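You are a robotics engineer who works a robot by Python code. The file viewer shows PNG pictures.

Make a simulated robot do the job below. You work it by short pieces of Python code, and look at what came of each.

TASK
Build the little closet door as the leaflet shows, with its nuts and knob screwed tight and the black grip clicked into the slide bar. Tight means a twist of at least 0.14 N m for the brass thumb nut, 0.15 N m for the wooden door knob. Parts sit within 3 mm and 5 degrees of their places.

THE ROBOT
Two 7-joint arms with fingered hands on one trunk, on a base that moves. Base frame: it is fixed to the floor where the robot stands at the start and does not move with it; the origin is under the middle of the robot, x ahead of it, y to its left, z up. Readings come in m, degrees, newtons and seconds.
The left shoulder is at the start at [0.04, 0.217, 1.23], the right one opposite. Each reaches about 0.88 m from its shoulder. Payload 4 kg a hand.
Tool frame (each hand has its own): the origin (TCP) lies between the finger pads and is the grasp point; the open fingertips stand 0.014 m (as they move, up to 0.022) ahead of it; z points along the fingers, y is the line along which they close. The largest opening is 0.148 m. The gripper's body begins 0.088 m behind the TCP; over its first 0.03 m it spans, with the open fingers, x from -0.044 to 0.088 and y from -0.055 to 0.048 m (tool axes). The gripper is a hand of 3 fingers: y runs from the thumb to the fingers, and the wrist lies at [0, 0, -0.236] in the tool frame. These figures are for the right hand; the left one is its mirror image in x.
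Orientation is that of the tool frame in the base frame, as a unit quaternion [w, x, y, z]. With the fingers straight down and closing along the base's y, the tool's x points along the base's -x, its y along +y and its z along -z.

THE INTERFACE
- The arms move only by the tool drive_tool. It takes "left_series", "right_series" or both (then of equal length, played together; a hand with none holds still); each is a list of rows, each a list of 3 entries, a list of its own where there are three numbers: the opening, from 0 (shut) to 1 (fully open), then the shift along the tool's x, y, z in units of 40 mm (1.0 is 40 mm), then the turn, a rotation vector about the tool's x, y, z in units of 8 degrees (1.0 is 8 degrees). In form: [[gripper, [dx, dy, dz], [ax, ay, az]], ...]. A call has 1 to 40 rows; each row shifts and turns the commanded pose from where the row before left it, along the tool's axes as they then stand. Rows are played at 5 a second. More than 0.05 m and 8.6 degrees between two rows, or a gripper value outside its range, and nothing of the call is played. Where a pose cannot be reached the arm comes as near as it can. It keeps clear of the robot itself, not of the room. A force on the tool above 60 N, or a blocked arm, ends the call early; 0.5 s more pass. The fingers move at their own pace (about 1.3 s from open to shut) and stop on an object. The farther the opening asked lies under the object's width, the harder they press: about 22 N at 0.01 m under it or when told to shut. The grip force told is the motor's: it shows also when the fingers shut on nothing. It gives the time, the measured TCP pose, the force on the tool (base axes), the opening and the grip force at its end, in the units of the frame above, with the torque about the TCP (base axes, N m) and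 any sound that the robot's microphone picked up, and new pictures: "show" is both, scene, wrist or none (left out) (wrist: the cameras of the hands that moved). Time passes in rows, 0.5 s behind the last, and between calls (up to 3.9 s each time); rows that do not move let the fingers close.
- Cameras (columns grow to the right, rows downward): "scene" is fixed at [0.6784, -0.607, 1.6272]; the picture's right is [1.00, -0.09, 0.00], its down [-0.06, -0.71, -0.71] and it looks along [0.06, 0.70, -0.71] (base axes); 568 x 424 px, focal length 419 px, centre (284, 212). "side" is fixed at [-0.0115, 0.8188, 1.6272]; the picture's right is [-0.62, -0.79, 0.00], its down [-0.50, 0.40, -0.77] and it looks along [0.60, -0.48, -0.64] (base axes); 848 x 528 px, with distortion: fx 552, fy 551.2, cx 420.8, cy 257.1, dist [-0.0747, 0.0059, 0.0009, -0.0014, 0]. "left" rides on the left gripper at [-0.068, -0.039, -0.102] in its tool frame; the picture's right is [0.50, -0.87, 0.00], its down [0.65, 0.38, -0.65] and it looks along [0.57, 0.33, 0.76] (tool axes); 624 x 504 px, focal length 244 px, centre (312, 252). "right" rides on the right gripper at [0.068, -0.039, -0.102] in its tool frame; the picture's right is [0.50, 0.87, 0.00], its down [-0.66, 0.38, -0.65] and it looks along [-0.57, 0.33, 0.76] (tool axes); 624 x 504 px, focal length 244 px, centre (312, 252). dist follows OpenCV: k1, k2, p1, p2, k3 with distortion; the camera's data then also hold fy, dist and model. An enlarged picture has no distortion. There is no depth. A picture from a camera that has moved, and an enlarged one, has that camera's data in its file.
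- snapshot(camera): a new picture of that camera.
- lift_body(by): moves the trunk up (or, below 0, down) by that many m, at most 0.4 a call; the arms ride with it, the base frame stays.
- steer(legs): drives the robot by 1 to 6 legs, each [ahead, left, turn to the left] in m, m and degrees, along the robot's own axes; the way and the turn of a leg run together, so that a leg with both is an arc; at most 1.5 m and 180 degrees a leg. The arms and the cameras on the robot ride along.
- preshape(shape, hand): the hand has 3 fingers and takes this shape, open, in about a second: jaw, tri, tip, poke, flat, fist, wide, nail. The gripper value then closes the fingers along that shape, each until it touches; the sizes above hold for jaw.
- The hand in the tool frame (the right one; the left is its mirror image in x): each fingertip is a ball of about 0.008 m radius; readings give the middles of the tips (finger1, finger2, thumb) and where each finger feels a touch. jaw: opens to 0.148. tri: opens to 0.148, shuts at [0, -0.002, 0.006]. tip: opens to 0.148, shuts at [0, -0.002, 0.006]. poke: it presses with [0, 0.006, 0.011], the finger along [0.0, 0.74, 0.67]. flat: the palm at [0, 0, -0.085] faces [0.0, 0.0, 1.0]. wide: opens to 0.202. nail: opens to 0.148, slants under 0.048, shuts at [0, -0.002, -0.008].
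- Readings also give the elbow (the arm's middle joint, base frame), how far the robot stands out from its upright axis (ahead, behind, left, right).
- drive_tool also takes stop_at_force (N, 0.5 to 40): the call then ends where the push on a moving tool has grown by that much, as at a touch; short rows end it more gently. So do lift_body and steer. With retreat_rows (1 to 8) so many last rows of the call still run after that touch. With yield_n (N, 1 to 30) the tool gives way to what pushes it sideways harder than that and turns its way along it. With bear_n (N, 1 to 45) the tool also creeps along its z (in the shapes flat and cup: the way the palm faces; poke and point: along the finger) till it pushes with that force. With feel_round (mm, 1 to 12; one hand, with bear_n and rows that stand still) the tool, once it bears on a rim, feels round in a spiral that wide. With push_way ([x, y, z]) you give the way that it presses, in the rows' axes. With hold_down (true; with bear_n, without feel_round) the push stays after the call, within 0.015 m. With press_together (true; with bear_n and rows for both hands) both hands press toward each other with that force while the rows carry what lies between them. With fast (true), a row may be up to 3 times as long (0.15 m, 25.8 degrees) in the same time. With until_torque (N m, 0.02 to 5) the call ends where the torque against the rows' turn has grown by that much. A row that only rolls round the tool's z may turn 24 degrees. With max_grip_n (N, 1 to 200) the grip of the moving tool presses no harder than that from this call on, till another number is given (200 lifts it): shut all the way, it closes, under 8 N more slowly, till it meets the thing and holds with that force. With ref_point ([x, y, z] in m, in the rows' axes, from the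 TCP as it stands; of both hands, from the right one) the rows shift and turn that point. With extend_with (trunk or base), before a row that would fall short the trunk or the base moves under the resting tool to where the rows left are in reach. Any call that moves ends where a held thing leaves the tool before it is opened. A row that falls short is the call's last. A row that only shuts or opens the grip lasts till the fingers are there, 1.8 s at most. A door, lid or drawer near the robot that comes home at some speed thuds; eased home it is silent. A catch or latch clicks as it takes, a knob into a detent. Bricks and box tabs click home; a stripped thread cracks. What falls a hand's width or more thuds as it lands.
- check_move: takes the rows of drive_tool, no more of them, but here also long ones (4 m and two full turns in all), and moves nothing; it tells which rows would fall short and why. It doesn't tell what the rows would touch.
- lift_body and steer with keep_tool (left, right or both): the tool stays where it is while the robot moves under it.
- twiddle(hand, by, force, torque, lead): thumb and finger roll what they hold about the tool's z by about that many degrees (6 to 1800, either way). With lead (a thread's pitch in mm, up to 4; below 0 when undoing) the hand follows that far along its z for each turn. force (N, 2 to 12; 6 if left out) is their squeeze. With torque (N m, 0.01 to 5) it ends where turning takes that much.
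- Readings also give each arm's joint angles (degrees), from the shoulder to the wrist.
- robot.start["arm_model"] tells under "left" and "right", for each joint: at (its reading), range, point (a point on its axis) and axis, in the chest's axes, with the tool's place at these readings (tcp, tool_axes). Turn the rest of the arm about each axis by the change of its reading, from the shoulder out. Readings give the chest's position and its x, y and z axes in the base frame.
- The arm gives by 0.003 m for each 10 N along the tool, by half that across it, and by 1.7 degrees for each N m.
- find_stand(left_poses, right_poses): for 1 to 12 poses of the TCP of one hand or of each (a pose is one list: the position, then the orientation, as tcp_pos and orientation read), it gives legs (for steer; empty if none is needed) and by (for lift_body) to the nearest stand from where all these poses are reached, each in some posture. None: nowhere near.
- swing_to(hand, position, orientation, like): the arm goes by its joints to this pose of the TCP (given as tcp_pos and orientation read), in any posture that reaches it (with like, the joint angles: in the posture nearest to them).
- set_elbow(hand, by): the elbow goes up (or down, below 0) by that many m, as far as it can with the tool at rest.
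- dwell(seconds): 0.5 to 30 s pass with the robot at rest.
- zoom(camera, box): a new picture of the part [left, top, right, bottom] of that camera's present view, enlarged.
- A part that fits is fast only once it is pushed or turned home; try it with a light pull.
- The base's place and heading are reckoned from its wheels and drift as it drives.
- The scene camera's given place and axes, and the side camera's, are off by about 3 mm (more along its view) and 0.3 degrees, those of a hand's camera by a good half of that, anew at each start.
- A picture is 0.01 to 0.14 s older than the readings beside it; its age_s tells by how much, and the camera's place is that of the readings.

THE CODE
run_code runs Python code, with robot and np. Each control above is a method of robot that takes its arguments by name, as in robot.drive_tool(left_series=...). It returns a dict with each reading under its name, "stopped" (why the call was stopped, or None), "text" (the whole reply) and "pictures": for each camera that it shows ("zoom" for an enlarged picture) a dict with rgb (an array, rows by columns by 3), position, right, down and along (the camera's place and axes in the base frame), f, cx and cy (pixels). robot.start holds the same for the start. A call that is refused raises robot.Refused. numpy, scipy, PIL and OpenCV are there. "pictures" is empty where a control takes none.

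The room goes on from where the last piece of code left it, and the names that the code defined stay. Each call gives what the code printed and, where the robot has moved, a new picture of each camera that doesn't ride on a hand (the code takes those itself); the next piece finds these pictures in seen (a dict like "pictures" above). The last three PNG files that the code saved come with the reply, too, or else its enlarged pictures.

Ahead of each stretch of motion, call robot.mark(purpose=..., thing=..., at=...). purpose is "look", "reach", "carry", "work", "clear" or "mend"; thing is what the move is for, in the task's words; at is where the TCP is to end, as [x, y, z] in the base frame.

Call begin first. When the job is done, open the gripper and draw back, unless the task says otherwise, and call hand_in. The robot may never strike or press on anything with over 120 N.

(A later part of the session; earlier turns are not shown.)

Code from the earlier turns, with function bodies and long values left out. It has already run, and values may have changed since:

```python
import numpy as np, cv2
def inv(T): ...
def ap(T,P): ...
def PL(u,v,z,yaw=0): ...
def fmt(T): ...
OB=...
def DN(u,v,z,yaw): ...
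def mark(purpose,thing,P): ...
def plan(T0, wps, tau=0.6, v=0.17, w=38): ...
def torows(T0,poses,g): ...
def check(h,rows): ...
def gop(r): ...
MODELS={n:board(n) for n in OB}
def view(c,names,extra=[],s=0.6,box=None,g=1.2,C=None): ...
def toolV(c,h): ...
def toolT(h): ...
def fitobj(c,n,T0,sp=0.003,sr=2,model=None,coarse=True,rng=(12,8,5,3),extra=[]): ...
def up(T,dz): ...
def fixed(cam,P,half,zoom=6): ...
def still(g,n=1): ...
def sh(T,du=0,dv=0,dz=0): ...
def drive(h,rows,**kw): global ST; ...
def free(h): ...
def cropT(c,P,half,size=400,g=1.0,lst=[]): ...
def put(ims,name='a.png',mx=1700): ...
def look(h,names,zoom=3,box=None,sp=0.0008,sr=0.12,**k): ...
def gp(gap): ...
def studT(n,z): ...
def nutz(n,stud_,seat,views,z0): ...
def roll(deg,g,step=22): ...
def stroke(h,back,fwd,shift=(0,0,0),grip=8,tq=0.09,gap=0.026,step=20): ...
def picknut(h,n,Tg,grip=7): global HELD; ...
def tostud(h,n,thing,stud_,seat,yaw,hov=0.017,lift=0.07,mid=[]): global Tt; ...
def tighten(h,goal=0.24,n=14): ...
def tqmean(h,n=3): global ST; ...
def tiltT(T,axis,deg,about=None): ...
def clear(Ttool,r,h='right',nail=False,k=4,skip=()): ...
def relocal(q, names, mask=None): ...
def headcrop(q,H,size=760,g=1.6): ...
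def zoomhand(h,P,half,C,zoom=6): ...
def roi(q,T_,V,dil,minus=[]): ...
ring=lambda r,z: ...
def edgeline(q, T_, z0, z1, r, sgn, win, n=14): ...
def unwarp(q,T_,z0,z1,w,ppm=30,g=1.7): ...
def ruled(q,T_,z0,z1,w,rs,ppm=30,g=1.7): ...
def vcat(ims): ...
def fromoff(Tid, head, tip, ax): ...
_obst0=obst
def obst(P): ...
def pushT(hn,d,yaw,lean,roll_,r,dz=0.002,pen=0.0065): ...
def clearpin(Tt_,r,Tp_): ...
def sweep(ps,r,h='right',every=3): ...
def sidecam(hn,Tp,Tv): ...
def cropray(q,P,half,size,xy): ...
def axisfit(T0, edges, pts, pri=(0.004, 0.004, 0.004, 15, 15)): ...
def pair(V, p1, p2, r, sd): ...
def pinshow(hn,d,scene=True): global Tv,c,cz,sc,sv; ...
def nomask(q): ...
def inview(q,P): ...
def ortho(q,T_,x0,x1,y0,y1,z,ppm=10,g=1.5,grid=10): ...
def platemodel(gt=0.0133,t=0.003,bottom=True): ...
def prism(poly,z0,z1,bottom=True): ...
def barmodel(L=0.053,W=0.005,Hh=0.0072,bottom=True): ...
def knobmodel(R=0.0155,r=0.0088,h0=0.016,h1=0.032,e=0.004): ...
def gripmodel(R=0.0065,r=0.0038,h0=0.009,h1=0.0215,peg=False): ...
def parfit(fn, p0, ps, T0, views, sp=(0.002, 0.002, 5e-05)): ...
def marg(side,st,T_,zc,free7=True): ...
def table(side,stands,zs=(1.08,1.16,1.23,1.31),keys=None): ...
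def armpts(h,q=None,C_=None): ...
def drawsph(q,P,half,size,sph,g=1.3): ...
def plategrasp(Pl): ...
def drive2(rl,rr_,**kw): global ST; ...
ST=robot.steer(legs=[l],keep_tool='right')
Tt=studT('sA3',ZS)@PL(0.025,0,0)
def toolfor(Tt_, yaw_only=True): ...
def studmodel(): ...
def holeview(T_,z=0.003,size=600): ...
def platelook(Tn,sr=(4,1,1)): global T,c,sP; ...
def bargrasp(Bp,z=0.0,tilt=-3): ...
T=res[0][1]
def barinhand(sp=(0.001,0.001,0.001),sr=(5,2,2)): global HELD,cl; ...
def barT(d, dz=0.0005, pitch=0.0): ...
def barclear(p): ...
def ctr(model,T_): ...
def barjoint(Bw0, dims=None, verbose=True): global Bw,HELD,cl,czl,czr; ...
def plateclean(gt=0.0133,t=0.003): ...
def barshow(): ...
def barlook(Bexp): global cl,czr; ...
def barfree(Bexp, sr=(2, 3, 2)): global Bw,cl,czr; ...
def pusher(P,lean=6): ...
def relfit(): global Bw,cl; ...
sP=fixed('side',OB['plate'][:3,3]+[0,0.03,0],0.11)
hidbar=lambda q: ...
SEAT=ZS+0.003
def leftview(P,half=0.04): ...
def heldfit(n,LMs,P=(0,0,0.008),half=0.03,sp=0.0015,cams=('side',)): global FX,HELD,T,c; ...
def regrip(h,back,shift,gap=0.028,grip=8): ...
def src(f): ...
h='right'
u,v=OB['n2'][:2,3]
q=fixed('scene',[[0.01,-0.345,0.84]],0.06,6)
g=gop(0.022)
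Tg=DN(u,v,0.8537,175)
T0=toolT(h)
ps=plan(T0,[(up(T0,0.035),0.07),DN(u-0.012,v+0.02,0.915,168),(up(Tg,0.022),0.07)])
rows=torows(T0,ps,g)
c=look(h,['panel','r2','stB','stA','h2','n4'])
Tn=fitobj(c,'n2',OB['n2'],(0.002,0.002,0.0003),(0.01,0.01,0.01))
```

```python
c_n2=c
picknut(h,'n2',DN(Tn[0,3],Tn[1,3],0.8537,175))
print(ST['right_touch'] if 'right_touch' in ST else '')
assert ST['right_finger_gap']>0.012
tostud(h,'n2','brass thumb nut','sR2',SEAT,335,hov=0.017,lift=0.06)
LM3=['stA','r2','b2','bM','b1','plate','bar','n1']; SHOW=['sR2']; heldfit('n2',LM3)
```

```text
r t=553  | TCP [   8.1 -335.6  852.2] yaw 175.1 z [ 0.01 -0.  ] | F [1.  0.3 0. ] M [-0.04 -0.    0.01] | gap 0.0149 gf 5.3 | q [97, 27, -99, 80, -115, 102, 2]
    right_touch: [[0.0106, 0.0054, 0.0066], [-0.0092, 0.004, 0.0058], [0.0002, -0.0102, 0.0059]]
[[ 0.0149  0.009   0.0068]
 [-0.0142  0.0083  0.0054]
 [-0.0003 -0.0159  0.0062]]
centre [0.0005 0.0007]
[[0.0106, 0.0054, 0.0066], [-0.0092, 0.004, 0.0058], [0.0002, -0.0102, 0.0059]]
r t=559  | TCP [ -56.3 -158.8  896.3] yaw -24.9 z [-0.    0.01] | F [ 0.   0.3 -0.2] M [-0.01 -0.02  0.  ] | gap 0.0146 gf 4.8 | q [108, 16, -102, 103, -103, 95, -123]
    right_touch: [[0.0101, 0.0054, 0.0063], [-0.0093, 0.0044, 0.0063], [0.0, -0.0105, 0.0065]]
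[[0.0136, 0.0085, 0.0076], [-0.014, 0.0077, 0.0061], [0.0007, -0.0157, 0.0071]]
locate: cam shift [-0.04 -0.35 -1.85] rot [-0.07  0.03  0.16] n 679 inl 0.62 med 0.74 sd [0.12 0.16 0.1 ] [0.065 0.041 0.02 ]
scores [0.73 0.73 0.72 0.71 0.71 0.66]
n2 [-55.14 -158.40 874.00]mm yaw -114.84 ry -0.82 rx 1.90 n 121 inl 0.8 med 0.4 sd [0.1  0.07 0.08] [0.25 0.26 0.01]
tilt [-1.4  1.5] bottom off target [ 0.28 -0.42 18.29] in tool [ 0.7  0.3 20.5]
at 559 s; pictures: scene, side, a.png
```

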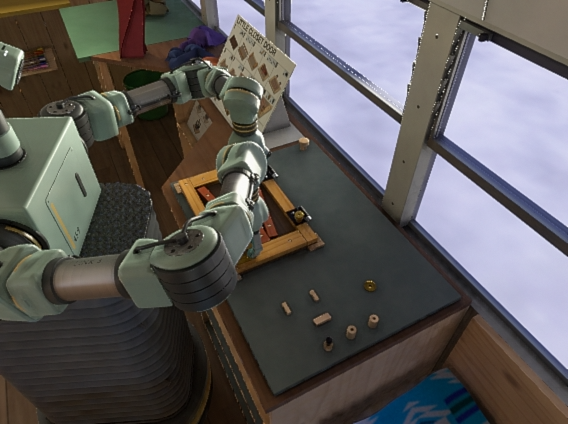

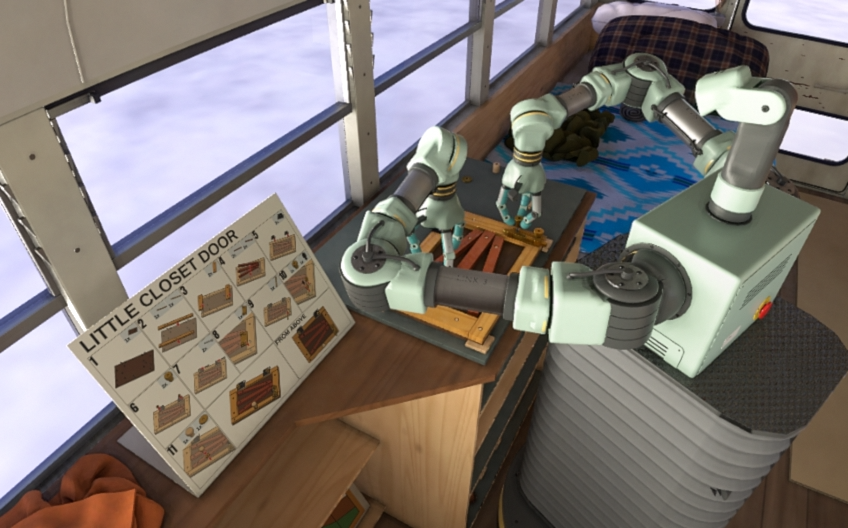

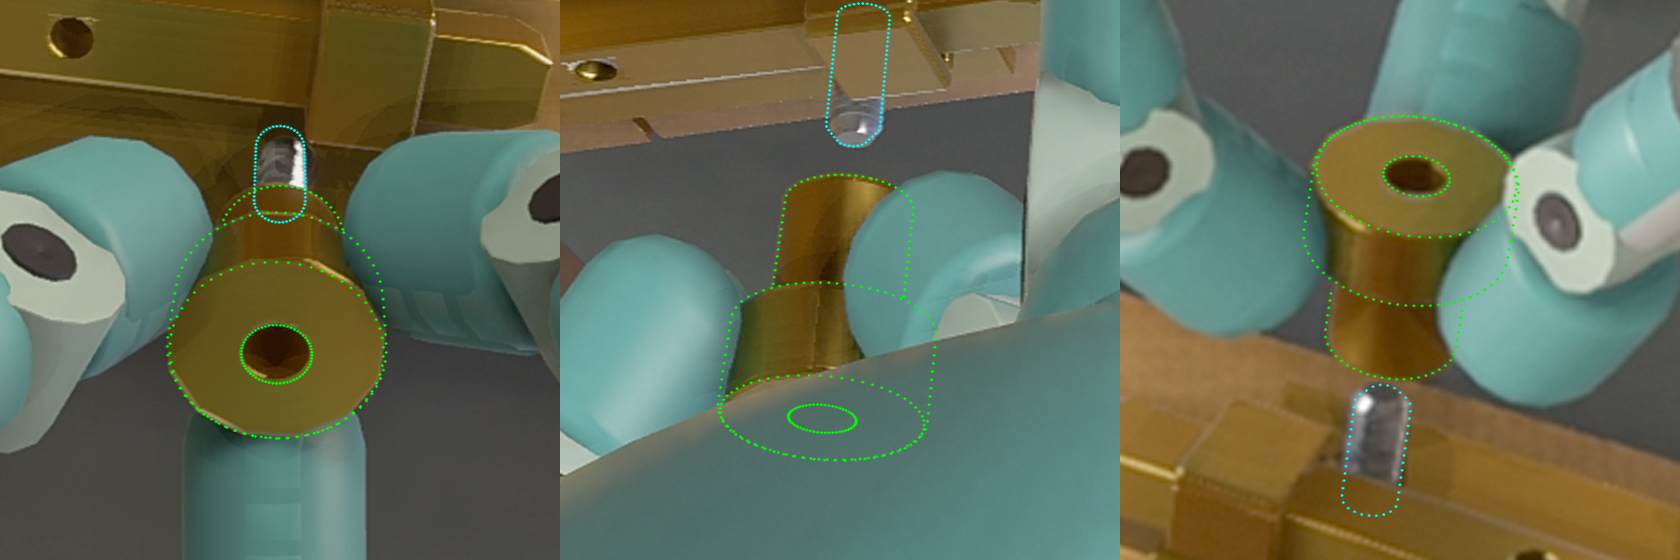

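```python
free(h); T0=toolV(c,h); mid=ap(T,(0,0,0.003)); P=Tt[:3,3]+[0,0,0.001]; dx,dy=P[0]-mid[0],P[1]-mid[1]; dz=P[2]-T[2,3]
T1=tiltT(T0,(0,0,1),-17,about=mid)
ps=plan(T0,[(sh(T1,dx,dy,dz+0.0135),0.012),(sh(T1,dx,dy,dz),0.009)],tau=0.2)
mark('carry','brass thumb nut',ps[-1][:3,3]); drive(h,torows(T0,ps,0.0),stop_at_force=2.5)
c=look(h,LM3); nutz('n2','sR2',SEAT,[leftview(ap(Tt,(0,0,0.012))),c],0.0048)
print(fmt(toolV(c,h)),ST['right_fingertips'])
Tn=Tt@PL(0,0,0.0048); q=leftview(ap(Tt,(0,0,0.012))); q2=fixed('side',ap(Tt,(0,0,0.012)),0.035); q2['C']=sP['C']
put([cropT(nomask(k_),ap(Tn,(0,0,0.008)),0.03,560,1.5,[(MODELS['n2'],Tn)]) for k_ in (c,q,q2)])
```

```text
r t=562 stopped in row 11 (right hand): the force on the tool changed by as mu | TCP [ -55.9 -159.5  882.8] yaw -41.9 z [-0.    0.01] | F [ 0.6  0.4 -1. ] M [ 0.01  0.03 -0.02] | gap 0.0151 gf 5.0 | q [105, 16, -102, 104, -106, 94, -105]
    right_touch: [[0.01, 0.0049, 0.0071], [-0.0091, 0.0044, 0.0049], [-0.0008, -0.0106, 0.0063]]
locate: cam shift [ 1.74 -0.32 -2.04] rot [ 0.01 -0.01  0.12] n 602 inl 0.66 med 0.7 sd [0.09 0.14 0.09] [0.063 0.034 0.018]
gap under n2 [(np.float64(4.82), 20, 0.55), (np.float64(4.1), 49, 0.82)]
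[-55.39 -158.82 880.52]mm yaw 48.20 ry -0.44 rx -179.60 [[0.0133, 0.0076, 0.0061], [-0.013, 0.008, 0.0047], [-0.0003, -0.0146, 0.0064]]
at 562 s; pictures: scene, side, a.png
```

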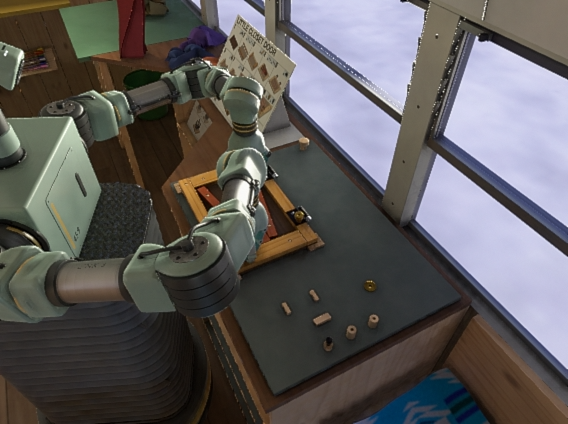

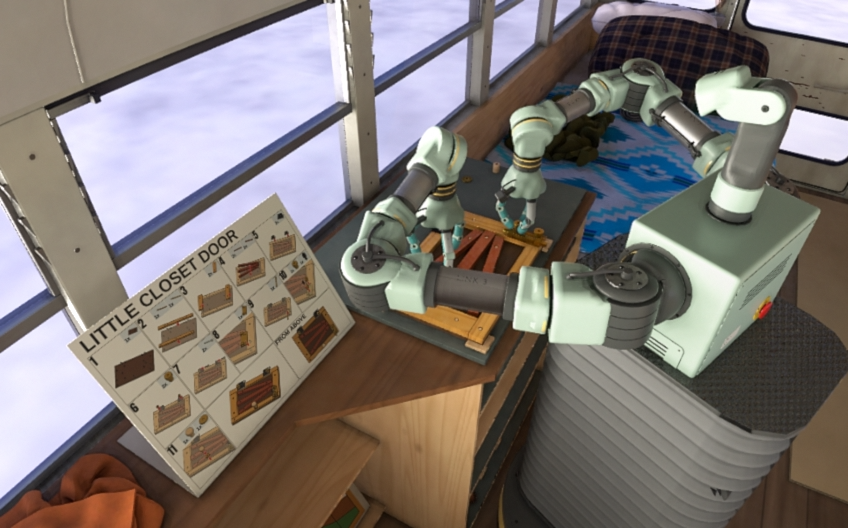

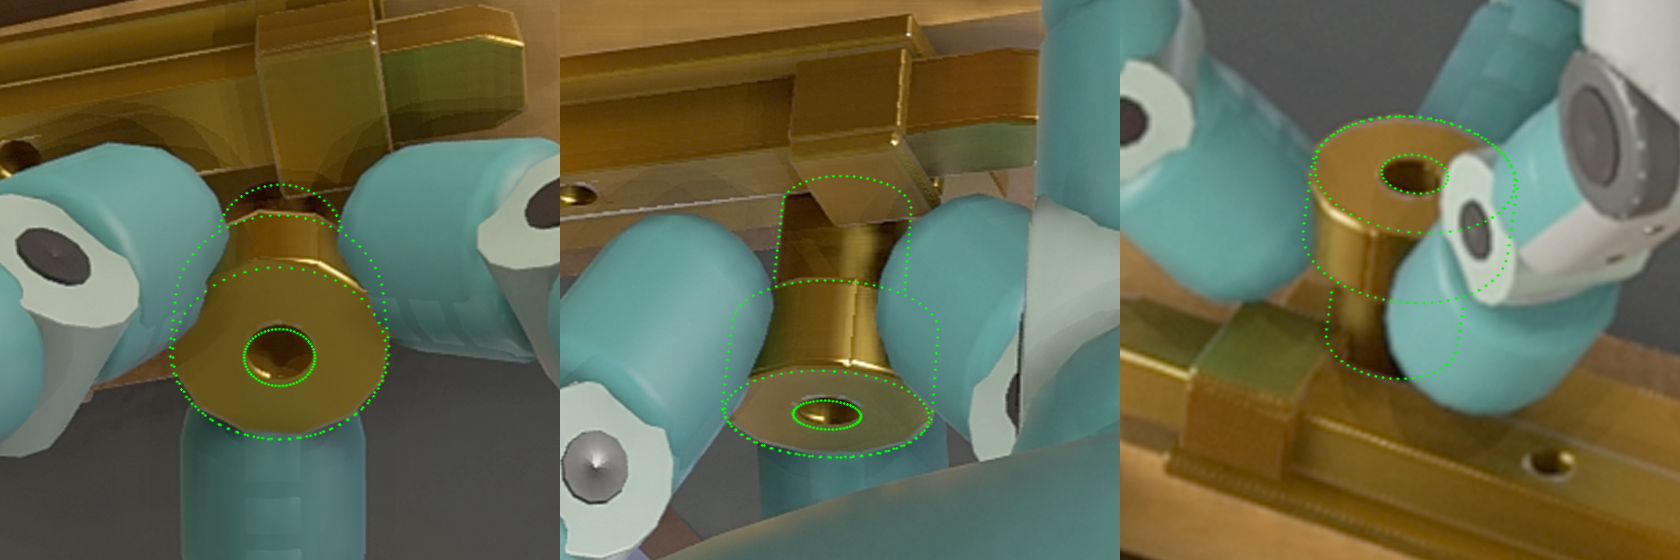

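```python
mark('work','brass thumb nut',toolT(h)[:3,3]+[0,0,0.002])
T0=toolT(h); g=gp(0.028); dlt=T0[:3,:3].T@np.array([0,0.0005,0.0038])
drive(h,[[g,[0,0,0],[0,0,0]],[g,(dlt/0.04).tolist(),[0,0,0]]]+roll(-25,g,23)+still(0.0),max_grip_n=8)
tips=np.array(ST[h+'_fingertips']); print(tips)
c=look(h,LM3); nutz('n2','sR2',SEAT,[leftview(ap(Tt,(0,0,0.012))),c],0.0045); Tv=toolV(c,h); print(fmt(Tv)); a_=ap(inv(Tv),ap(Tt,(0,0,0.02))); print('axis in tool',a_*1000)
q=leftview(ap(Tt,(0,0,0.012))); q2=fixed('side',ap(Tt,(0,0,0.012)),0.035); q2['C']=sP['C']; Tn=Tt@PL(0,0,0.0045)
put([cropT(nomask(k_),ap(Tn,(0,0,0.008)),0.03,560,1.5,[(MODELS['n2'],Tn)]) for k_ in (c,q,q2)])
```

```text
r t=565  | TCP [ -56.2 -157.8  884.1] yaw -16.9 z [0.   0.01] | F [-1.8  1.4 -0.6] M [0.02 0.03 0.03] | gap 0.0174 gf 8.1 | q [107, 16, -104, 104, -104, 93, -130]
    right_touch: [[0.0091, 0.0058, 0.0059], [-0.0089, 0.0051, 0.0052], [-0.0003, -0.0112, 0.0061]]
[[ 0.0138  0.0088  0.0065]
 [-0.0143  0.0082  0.0046]
 [ 0.0003 -0.0154  0.0059]]
locate: cam shift [ 1.27 -0.81 -0.9 ] rot [-0.12 -0.02  0.04] n 696 inl 0.67 med 0.62 sd [0.11 0.14 0.08] [0.062 0.039 0.019]
gap under n2 [(np.float64(4.26), 31, 0.58), (np.float64(4.24), 75, 0.76)]
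[-55.75 -157.62 884.55]mm yaw 73.08 ry -0.22 rx -179.95
axis in tool [-0.2874  0.4271  8.8366]
at 565 s; pictures: scene, side, a.png
```

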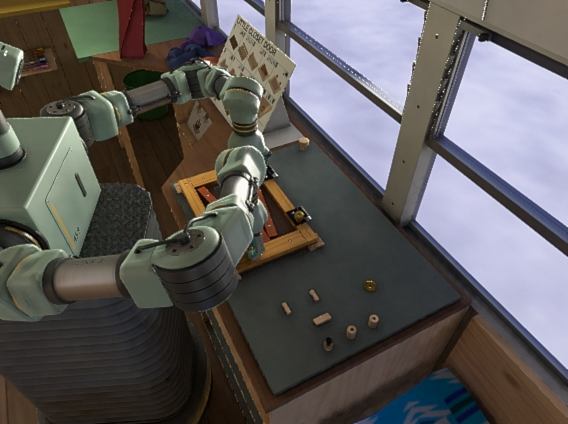

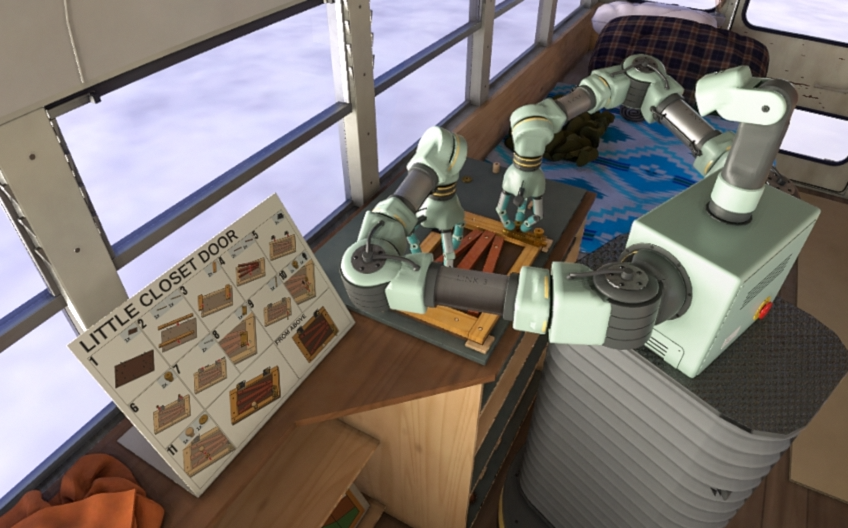

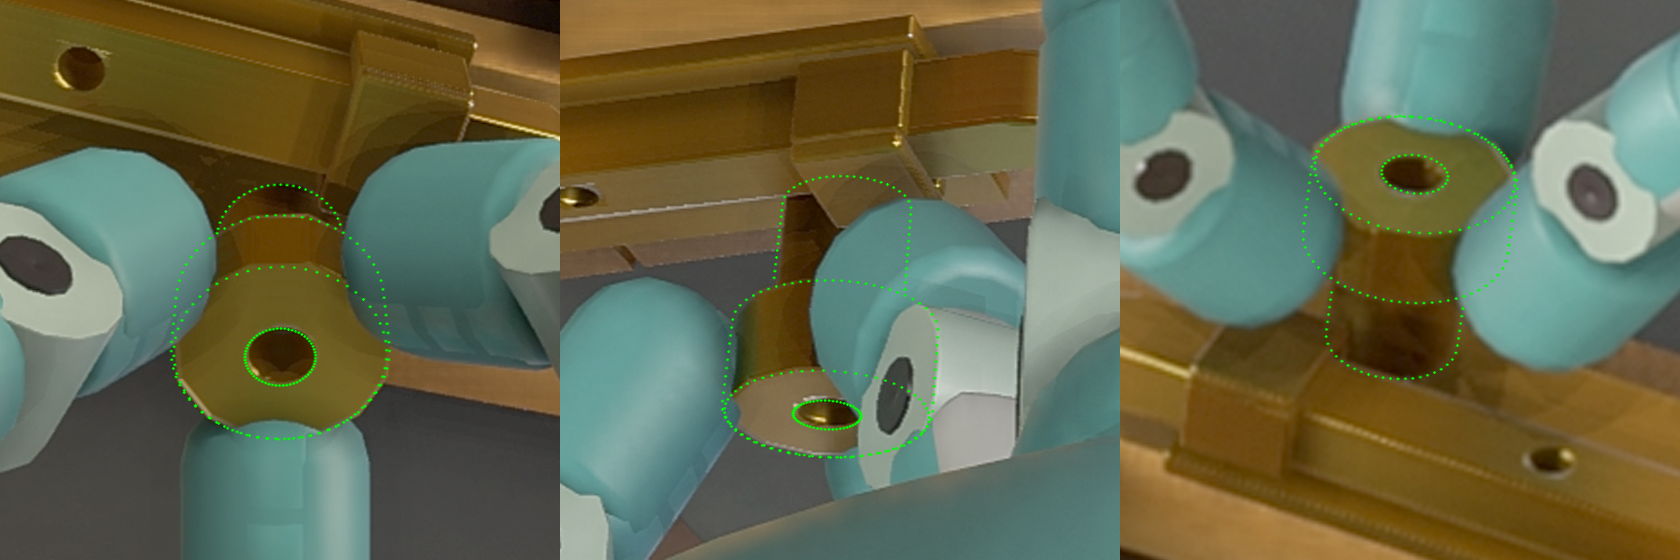

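```python
drive(h,roll(255,0.0,20),bear_n=2,ref_point=[-0.0002,0.0004,0])
c=look(h,LM3); nutz('n2','sR2',SEAT,[leftview(ap(Tt,(0,0,0.012))),c],0.0036); Tv=toolV(c,h); print(fmt(Tv)); a_=ap(inv(Tv),ap(Tt,(0,0,0.02))); print('axis in tool',a_*1000, ST[h+'_fingertips'])
def shots(z,n='n2'):
    q=leftview(ap(Tt,(0,0,0.012))); q2=fixed('side',ap(Tt,(0,0,0.012)),0.035); q2['C']=sP['C']; Tn=Tt@PL(0,0,z)
    put([cropT(nomask(k_),ap(Tn,(0,0,0.008)),0.03,560,1.5,[(MODELS[n],Tn)]) for k_ in (c,q,q2)])
shots(0.0036)
```

```text
r t=569  | TCP [ -55.7 -158.4  884.6] yaw 88.3 z [-0.    0.01] | F [-1.   0.4  1. ] M [0.03 0.02 0.04] | gap 0.0173 gf 8.1 | q [91, 17, -82, 104, -129, 120, 114]
    right_touch: [[0.0075, 0.0067, 0.0058], [-0.0097, 0.0044, 0.0066], [-0.0005, -0.0097, 0.0057]]
locate: cam shift [ 0.05 -1.42 -0.93] rot [-0.06  0.05  0.09] n 781 inl 0.79 med 0.47 sd [0.05 0.09 0.06] [0.028 0.017 0.013]
gap under n2 [(np.float64(3.6), 34, 0.56), (np.float64(3.49), 63, 0.75)]
[-56.47 -159.20 883.32]mm yaw 178.32 ry -0.04 rx 179.77
axis in tool [-1.0213  1.2207  7.6106] [[0.0132, 0.009, 0.0056], [-0.0155, 0.0077, 0.0058], [0.0008, -0.0148, 0.0058]]
at 569 s; pictures: scene, side, a.png
```

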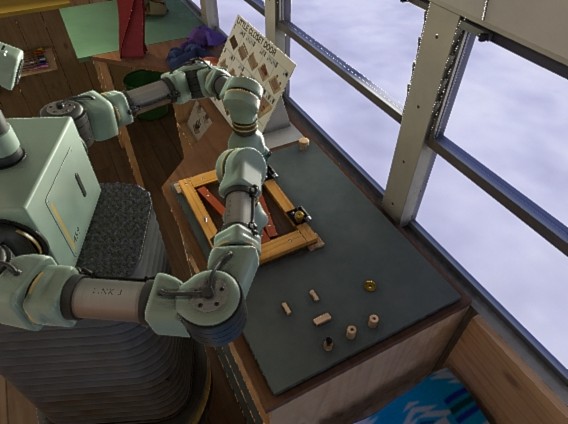

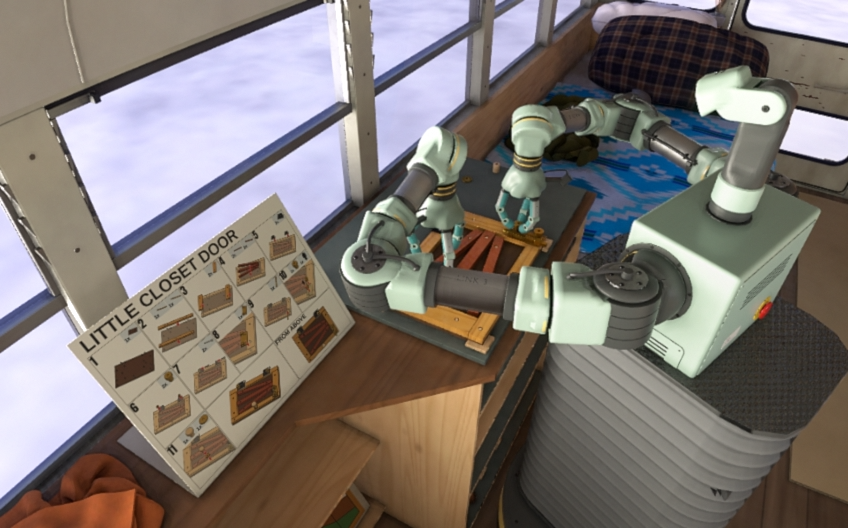

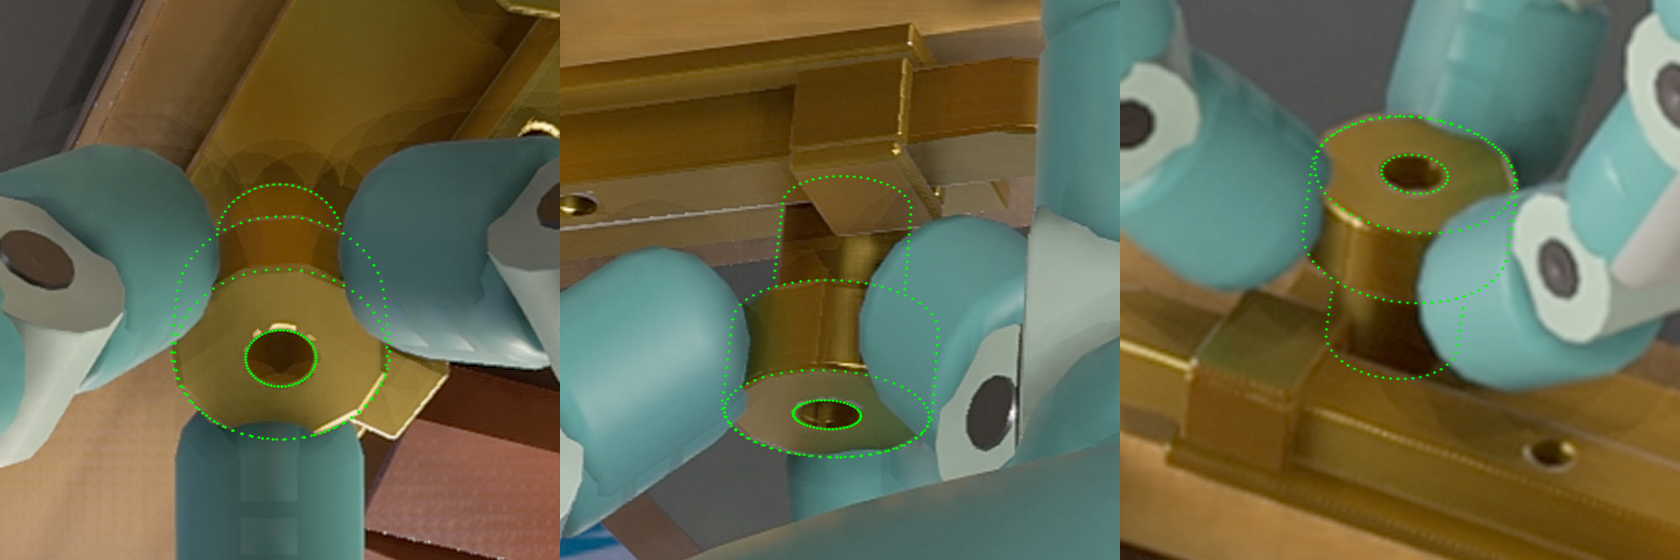

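```python
a,s_=stroke(h,262,262,(0.0008,0.0006,0.0008),gap=0.028)
c=look(h,LM3); nutz('n2','sR2',SEAT,[leftview(ap(Tt,(0,0,0.012))),c],0.0028); Tv=toolV(c,h); print(fmt(Tv)); a_=ap(inv(Tv),ap(Tt,(0,0,0.02))); print('axis in tool',a_*1000, ST[h+'_fingertips']); shots(0.0028)
```

```text
r t=574  | TCP [ -54.8 -158.5  883.8] yaw -10.1 z [-0.  0.] | F [-0.7  0.6  0. ] M [-0.03  0.03 -0.02] | gap 0.0177 gf 5.4 | q [108, 15, -106, 103, -101, 90, -136]
    right_touch: [[0.0103, 0.0054, 0.0061], [-0.008, 0.0037, 0.0061], [-0.0014, -0.011, 0.0057]]
r t=578  | TCP [ -54.5 -156.8  884. ] yaw 88.2 z [0. 0.] | F [-0.1  1.6  0.6] M [0.01 0.01 0.03] | gap 0.015 gf 6.3 | q [91, 16, -83, 103, -128, 119, 115]
    right_touch: [[0.01, 0.0035, 0.0062], [-0.0097, 0.0057, 0.0058], [-0.0004, -0.0108, 0.0062]]
turned 262 elbow [-0.21  -0.393  1.087]
locate: cam shift [-1.07 -0.62 -2.61] rot [-0.13  0.    0.14] n 765 inl 0.78 med 0.45 sd [0.05 0.1  0.06] [0.029 0.017 0.013]
gap under n2 [(np.float64(2.93), 23, 0.7), (np.float64(2.72), 53, 0.68)]
[-55.48 -157.81 883.35]mm yaw 178.16 ry 0.01 rx 179.84
axis in tool [-0.0611 -0.1911  7.6366] [[0.0141, 0.0084, 0.006], [-0.0128, 0.0069, 0.0062], [-0.0005, -0.0151, 0.0065]]
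at 578 s; pictures: scene, side, a.png
```

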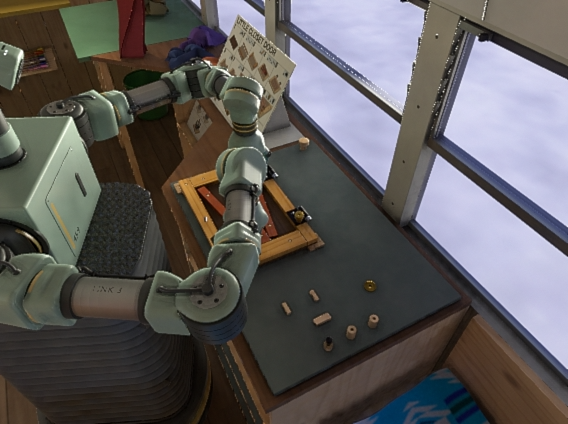

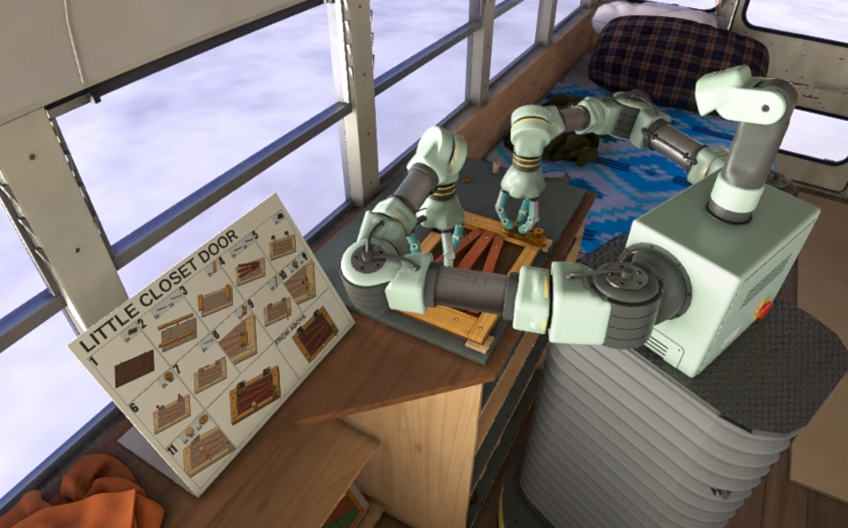

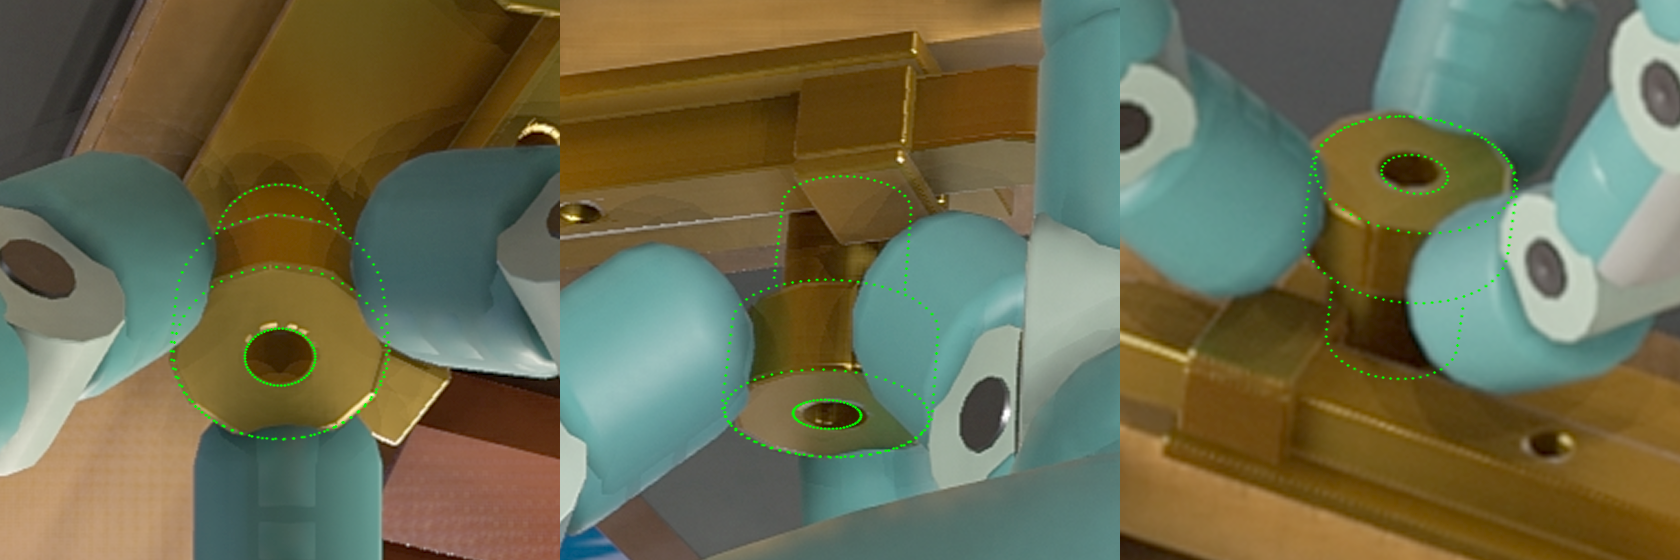

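```python
for i in range(5):
    a,s_=stroke(h,262,262,(0,0,-0.0004) if i in (1,2) else (0,0,0),gap=0.028)
    c=look(h,LM3); z_=max(0,0.0021-0.00073*i); nutz('n2','sR2',SEAT,[leftview(ap(Tt,(0,0,0.012))),c],z_); Tv=toolV(c,h); print(fmt(Tv))
    if s_ or Tv[2,3]<0.8818: break
shots(z_)
```

```text
r t=583  | TCP [ -54.5 -157.5  884.4] yaw -10.1 z [-0.  0.] | F [0.1 0.1 0.4] M [0.   0.03 0.03] | gap 0.0144 gf 5.9 | q [109, 15, -106, 103, -101, 91, -137]
    right_touch: [[0.0092, 0.0033, 0.0066], [-0.0101, 0.0047, 0.006], [0.0004, -0.0107, 0.0062]]
r t=586  | TCP [ -54.2 -157.6  884.1] yaw 88.2 z [0.01 0.01] | F [0.4 0.6 0.2] M [-0.01  0.03  0.  ] | gap 0.0152 gf 5.4 | q [91, 17, -83, 104, -128, 119, 115]
    right_touch: [[0.0104, 0.0046, 0.0057], [-0.0092, 0.0059, 0.0063], [0.0006, -0.0099, 0.0062]]
turned 262 elbow [-0.209 -0.391  1.087]
locate: cam shift [-0.59 -1.17 -1.1 ] rot [-0.07 -0.04 -0.01] n 753 inl 0.8 med 0.43 sd [0.05 0.09 0.06] [0.028 0.017 0.013]
gap under n2 [(np.float64(2.44), 33, 0.82), (np.float64(1.99), 77, 0.71)]
[-55.18 -158.57 882.44]mm yaw 178.14 ry 0.07 rx 179.84
r t=592  | TCP [ -54.8 -157.9  883.9] yaw -10.1 z [-0.    0.01] | F [-0.1 -0.2 -0.1] M [-0.   -0.01 -0.01] | gap 0.018 gf 7.7 | q [109, 15, -106, 103, -100, 90, -136]
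    right_touch: [[0.009, 0.0051, 0.0057], [-0.0086, 0.0061, 0.0054], [0.0012, -0.0107, 0.0055]]
r t=596  | TCP [ -54.1 -157.5  883.9] yaw 88.4 z [-0.    0.01] | F [ 0.3  1.5 -1. ] M [-0.02  0.03  0.02] | gap 0.0186 gf 7.8 | q [91, 17, -84, 103, -128, 118, 115]
    right_touch: [[0.0092, 0.0047, 0.0063], [-0.0078, 0.0062, 0.0048], [0.0026, -0.0108, 0.0051]]
turned 262 elbow [-0.21  -0.39   1.089]
locate: cam shift [-1.43 -0.59 -1.13] rot [-0.13  0.03 -0.04] n 770 inl 0.79 med 0.46 sd [0.05 0.1  0.06] [0.029 0.017 0.013]
gap under n2 [(np.float64(1.85), 40, 0.53), (np.float64(1.31), 73, 0.71)]
[-55.26 -158.28 882.30]mm yaw 178.35 ry -0.10 rx 179.86
r t=602  | TCP [ -54.4 -157.2  884.8] yaw -10.2 z [0.   0.01] | F [0.3 0.4 1.3] M [0.01 0.03 0.  ] | gap 0.0191 gf 7.5 | q [109, 15, -106, 103, -100, 89, -136]
    right_touch: [[0.0072, 0.006, 0.0064], [-0.0086, 0.0045, 0.0041], [-0.0006, -0.0107, 0.0051]]
r t=606  | TCP [ -54.9 -157.4  883.5] yaw 88.1 z [-0.    0.01] | F [-2.1  1.8  0.7] M [0.03 0.01 0.04] | gap 0.0187 gf 8.3 | q [92, 17, -84, 103, -126, 118, 116]
    right_touch: [[0.0075, 0.006, 0.0065], [-0.0091, 0.0054, 0.0051], [-0.0021, -0.0108, 0.0053]]
turned 262 elbow [-0.214 -0.394  1.093]
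locate: cam shift [-0.15 -0.56 -0.32] rot [-0.06 -0.02 -0.03] n 768 inl 0.81 med 0.45 sd [0.05 0.09 0.06] [0.028 0.017 0.013]
gap under n2 [(np.float64(0.83), 46, 0.61), (np.float64(0.38), 75, 0.69)]
[-56.43 -158.29 882.64]mm yaw 178.01 ry -0.37 rx 179.64
r t=611  | TCP [ -54.4 -157.2  883.3] yaw -10.2 z [0.   0.01] | F [-0.2  0.6  0.1] M [0.04 0.01 0.03] | gap 0.0139 gf 5.8 | q [109, 15, -107, 103, -100, 89, -136]
    right_touch: [[0.0087, 0.0058, 0.0072], [-0.0092, 0.0049, 0.0068], [-0.0012, -0.0101, 0.0058]]
r t=615  | TCP [ -54.8 -159.5  883. ] yaw 88.1 z [0.   0.01] | F [-0.1 -3.8  0.8] M [-0.04 -0.02  0.08] | gap 0.0139 gf 8.2 | q [92, 17, -84, 103, -126, 117, 116]
    right_touch: [[0.0089, 0.0033, 0.0065], [-0.0087, 0.0053, 0.0056], [0.0, -0.0096, 0.0062]]
turned 262 elbow [-0.211 -0.393  1.092]
locate: cam shift [-0.83  0.17 -1.06] rot [-0.15  0.07 -0.09] n 718 inl 0.81 med 0.42 sd [0.05 0.1  0.06] [0.029 0.017 0.013]
gap under n2 [(np.float64(0.22), 46, 0.7), (np.float64(0.18), 43, 0.77)]
[-55.63 -159.49 882.35]mm yaw 178.06 ry 0.07 rx 179.71
r t=620  | TCP [ -54.9 -158.4  884.6] yaw -9.9 z [0.   0.01] | F [ 0.8 -0.5 -0.4] M [-0.01  0.02  0.03] | gap 0.0183 gf 6.8 | q [110, 15, -107, 103, -100, 89, -136]
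    right_touch: [[0.0096, 0.0061, 0.0066], [-0.0079, 0.0049, 0.0067], [-0.0009, -0.0105, 0.0057]]
r t=622 stopped in row 5 (right hand): the torque grew by the amount asked; th | TCP [ -54.9 -160.   883.1] yaw -80.1 z [-0.    0.01] | F [ 0.8 -3.7  0.8] M [-0.01 -0.01  0.04] | gap 0.0182 gf 8.2 | q [107, 16, -104, 103, -104, 93, -67]
    right_touch: [[0.0061, 0.0062, 0.0057], [-0.0081, 0.0039, 0.0062], [-0.0003, -0.012, 0.006]]
turned 70 elbow [-0.22  -0.385  1.173]
locate: cam shift [-1.07 -1.24 -2.23] rot [-0.02  0.07 -0.05] n 683 inl 0.71 med 0.5 sd [0.1  0.09 0.04] [0.039 0.035 0.02 ]
gap under n2 [(np.float64(-0.25), 40, 0.55), (np.float64(-0.03), 71, 0.77)]
[-54.85 -159.41 882.44]mm yaw 9.86 ry 0.05 rx -179.66
at 622 s; pictures: scene, side, a.png
```

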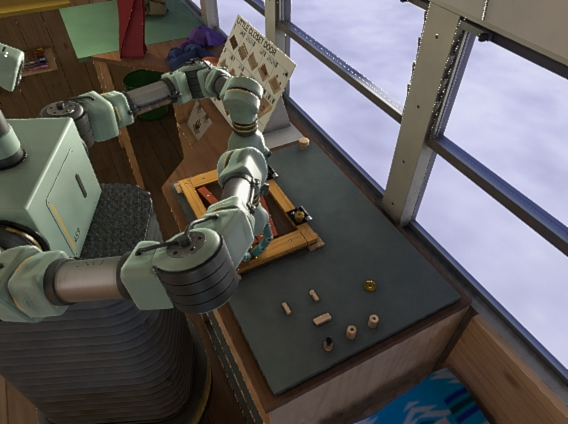

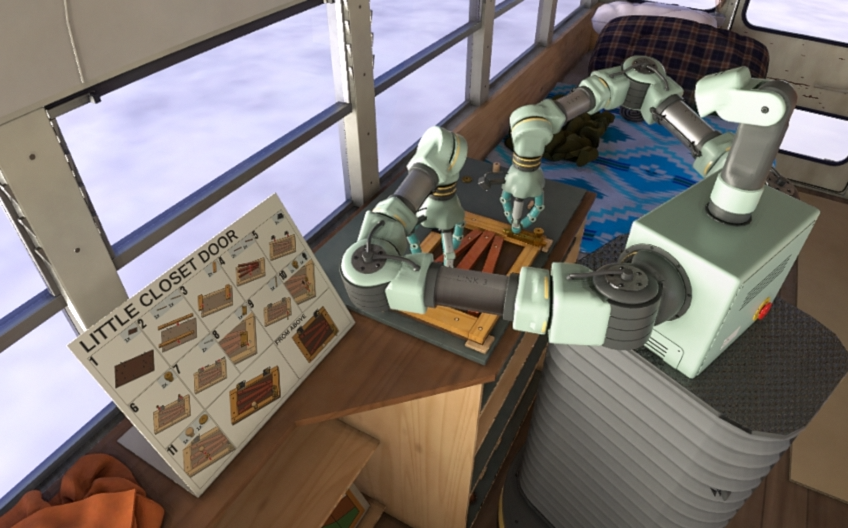

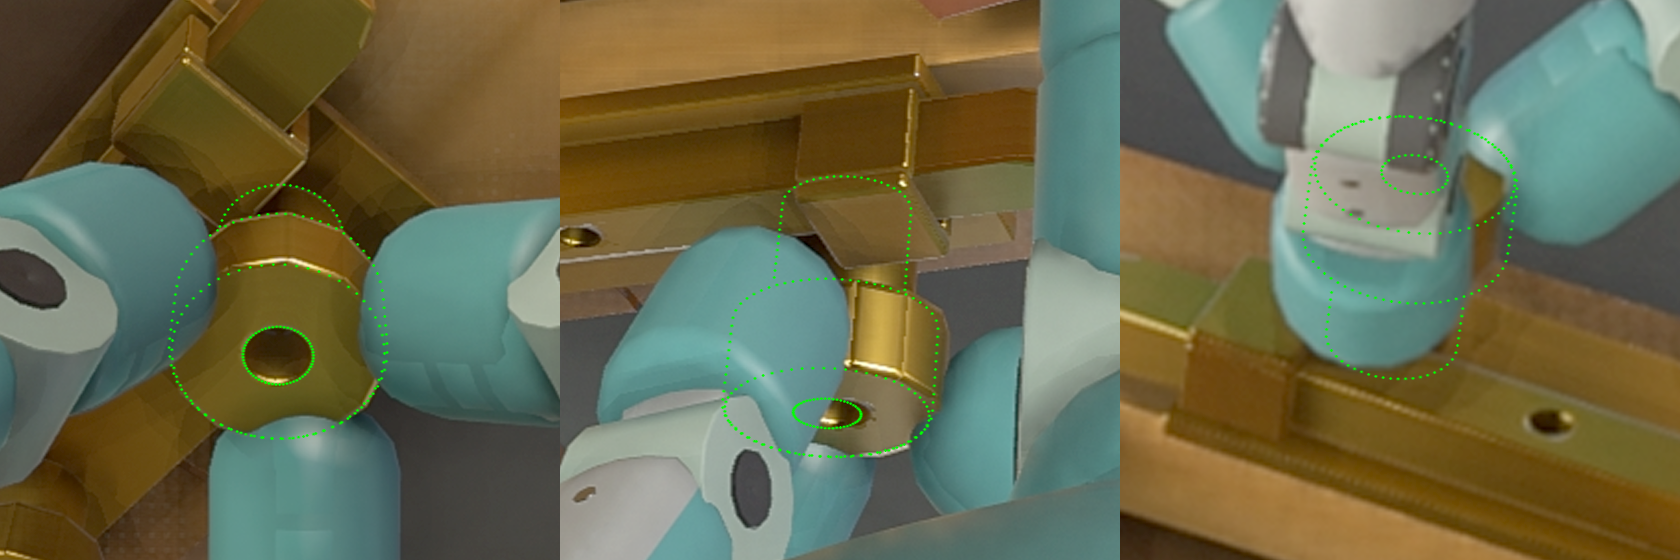

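```python
regrip(h,48,(-0.0003,0.001,-0.002))
c=look(h,LM3); Tv=toolV(c,h); print(fmt(Tv)); a_=ap(inv(Tv),ap(Tt,(0,0,0.02))); print('axis in tool',a_*1000, ST[h+'_fingertips']); shots(0)
```

```text
r t=625  | TCP [ -53.7 -157.4  880.6] yaw -31.9 z [0.   0.01] | F [ 1.3 -2.3  0.9] M [ 0.02 -0.11 -0.03] | gap 0.0167 gf 7.8 | q [109, 15, -106, 103, -101, 89, -114]
    right_touch: [[0.0163, 0.0065, 0.0147], [-0.0109, 0.0047, 0.0059], [0.0002, -0.0102, 0.0065]]
locate: cam shift [ 0.27 -0.17 -1.39] rot [ 0.06 -0.04 -0.03] n 620 inl 0.7 med 0.59 sd [0.09 0.12 0.08] [0.053 0.033 0.018]
[-54.61 -157.45 879.65]mm yaw 58.09 ry -0.49 rx -179.83
axis in tool [-0.9122 -0.3952  3.9305] [[0.0152, 0.0105, 0.0065], [-0.0134, 0.008, 0.0063], [-0.0002, -0.0163, 0.0062]]
at 625 s; pictures: scene, side, a.png
```

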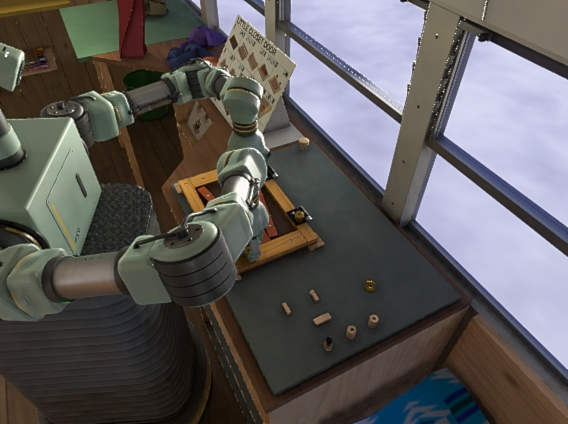

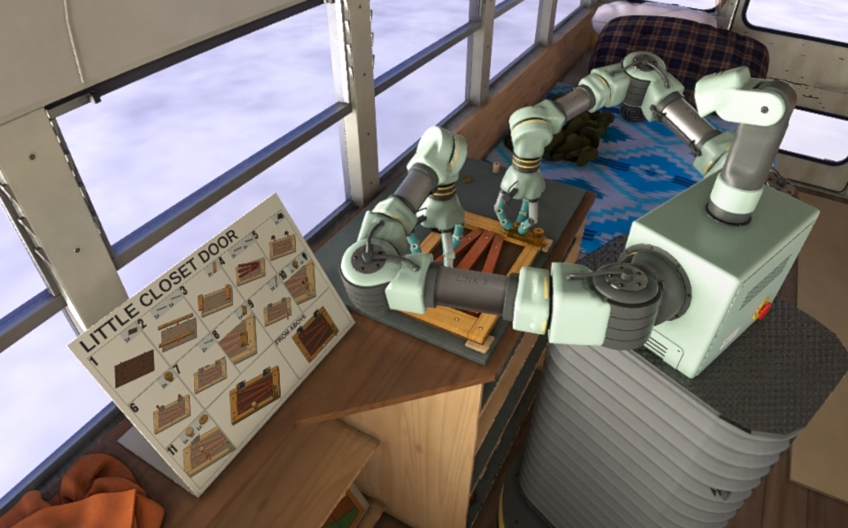

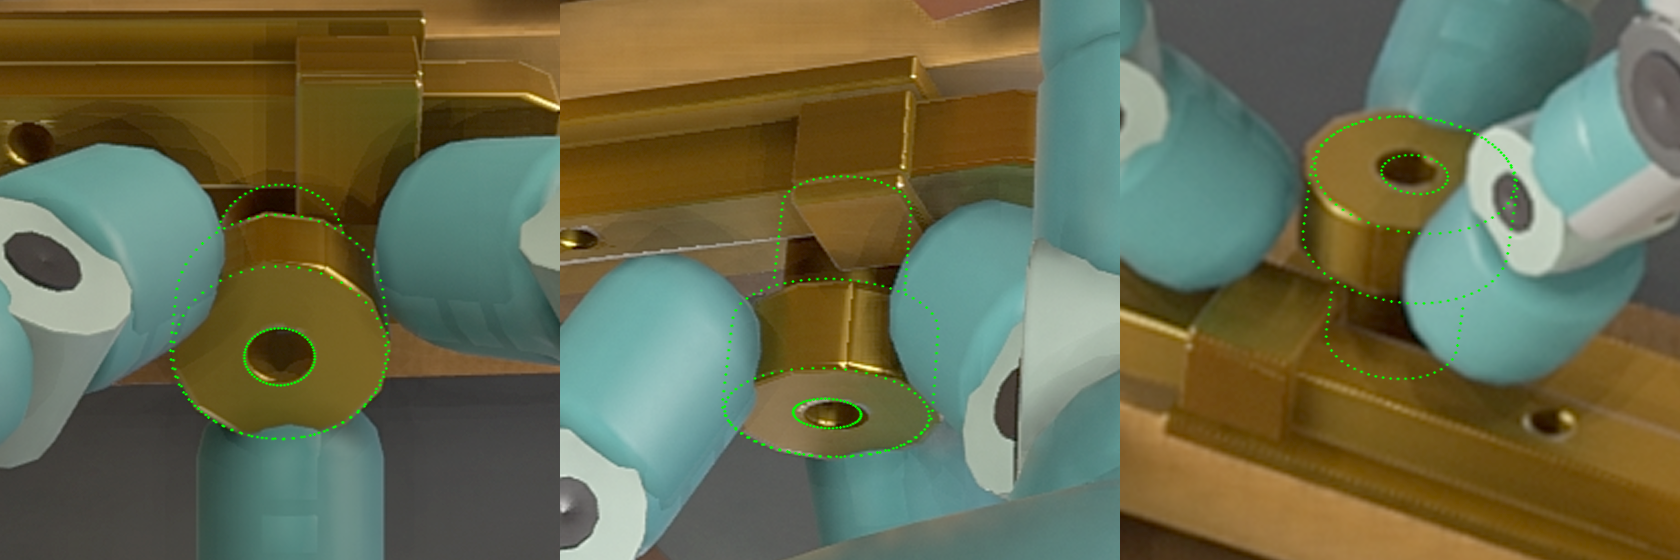

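```python
T0=toolT(h); g=gp(0.024); dlt=T0[:3,:3].T@np.array([-0.0005,-0.0005,0.0013])
drive(h,[[g,(dlt/0.04).tolist(),[0,0,0.4]],[0.0,[0,0,0],[0,0,0]]],max_grip_n=8)
tc=np.array(ST['right_touch']); assert tc[:,2].max()<0.011
tighten(h,goal=0.235); print(tqmean(h))
c=look(h,LM3); Tv=toolV(c,h); print(fmt(Tv)); nutz('n2','sR2',SEAT,[leftview(ap(Tt,(0,0,0.012))),c],0); shots(0)
```

```text
r t=627  | TCP [ -55.  -158.1  881.1] yaw -35.1 z [0.   0.01] | F [ 1.8 -1.  -1.3] M [-0.03 -0.13  0.  ] | gap 0.0163 gf 8.2 | q [109, 15, -106, 103, -101, 89, -111]
    right_touch: [[0.0155, 0.0055, 0.0146], [-0.0085, 0.0051, 0.0059], [-0.0005, -0.0107, 0.0059]]
Traceback (most recent call last):
  File "code197", line 3, in <module>
    tc=np.array(ST['right_touch']); assert tc[:,2].max()<0.011
                                           ^^^^^^^^^^^^^^^^^^^
AssertionError
at 627 s; pictures: scene, side
```

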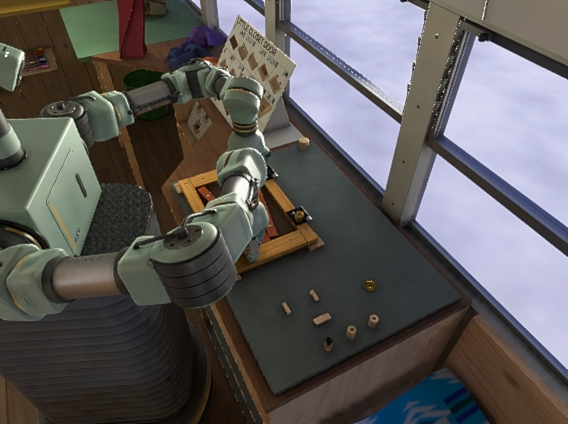

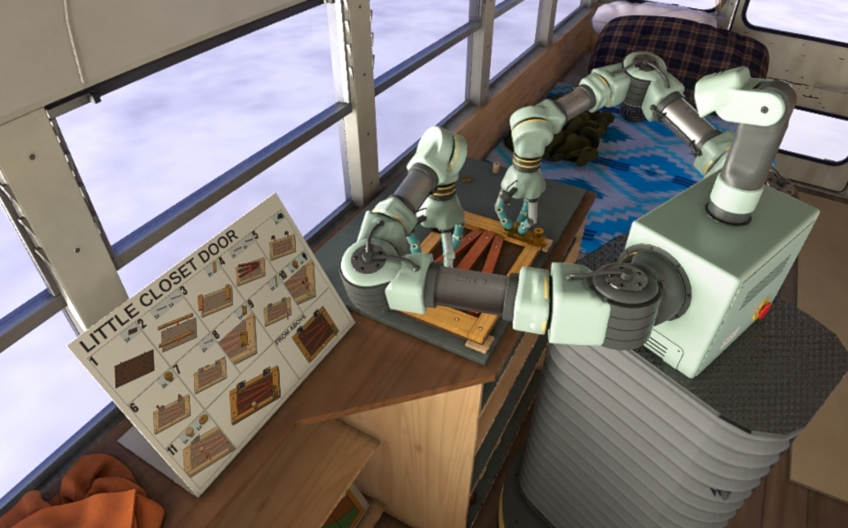

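```python
drive(h,[[0.0,[0,0,0],[0,0,4.5/8]]]*2+still(0.0,1))
c=look(h,LM3); Tv=toolV(c,h); print(fmt(Tv)); a_=ap(inv(Tv),ap(Tt,(0,0,0.02))); print('axis in tool',a_*1000, ST[h+'_fingertips']); shots(0)
```

```text
r t=628  | TCP [ -56.6 -158.5  883. ] yaw -44.2 z [0.   0.01] | F [ 0.1 -1.7 -1.6] M [-0.01 -0.06  0.05] | gap 0.0164 gf 8.7 | q [109, 16, -106, 104, -102, 90, -102]
    right_touch: [[0.0141, 0.0044, 0.0131], [-0.0075, 0.006, 0.0056], [0.0011, -0.0112, 0.0067]]
locate: cam shift [ 0.27 -0.54 -1.35] rot [-0.01  0.03  0.01] n 586 inl 0.7 med 0.61 sd [0.09 0.14 0.09] [0.065 0.033 0.018]
[-55.52 -158.62 881.02]mm yaw 45.92 ry -0.33 rx -179.89
axis in tool [ 0.5014 -0.3646  5.3128] [[0.0148, 0.0092, 0.0058], [-0.0133, 0.0092, 0.0059], [-0.0002, -0.0163, 0.0062]]
at 628 s; pictures: scene, side, a.png
```

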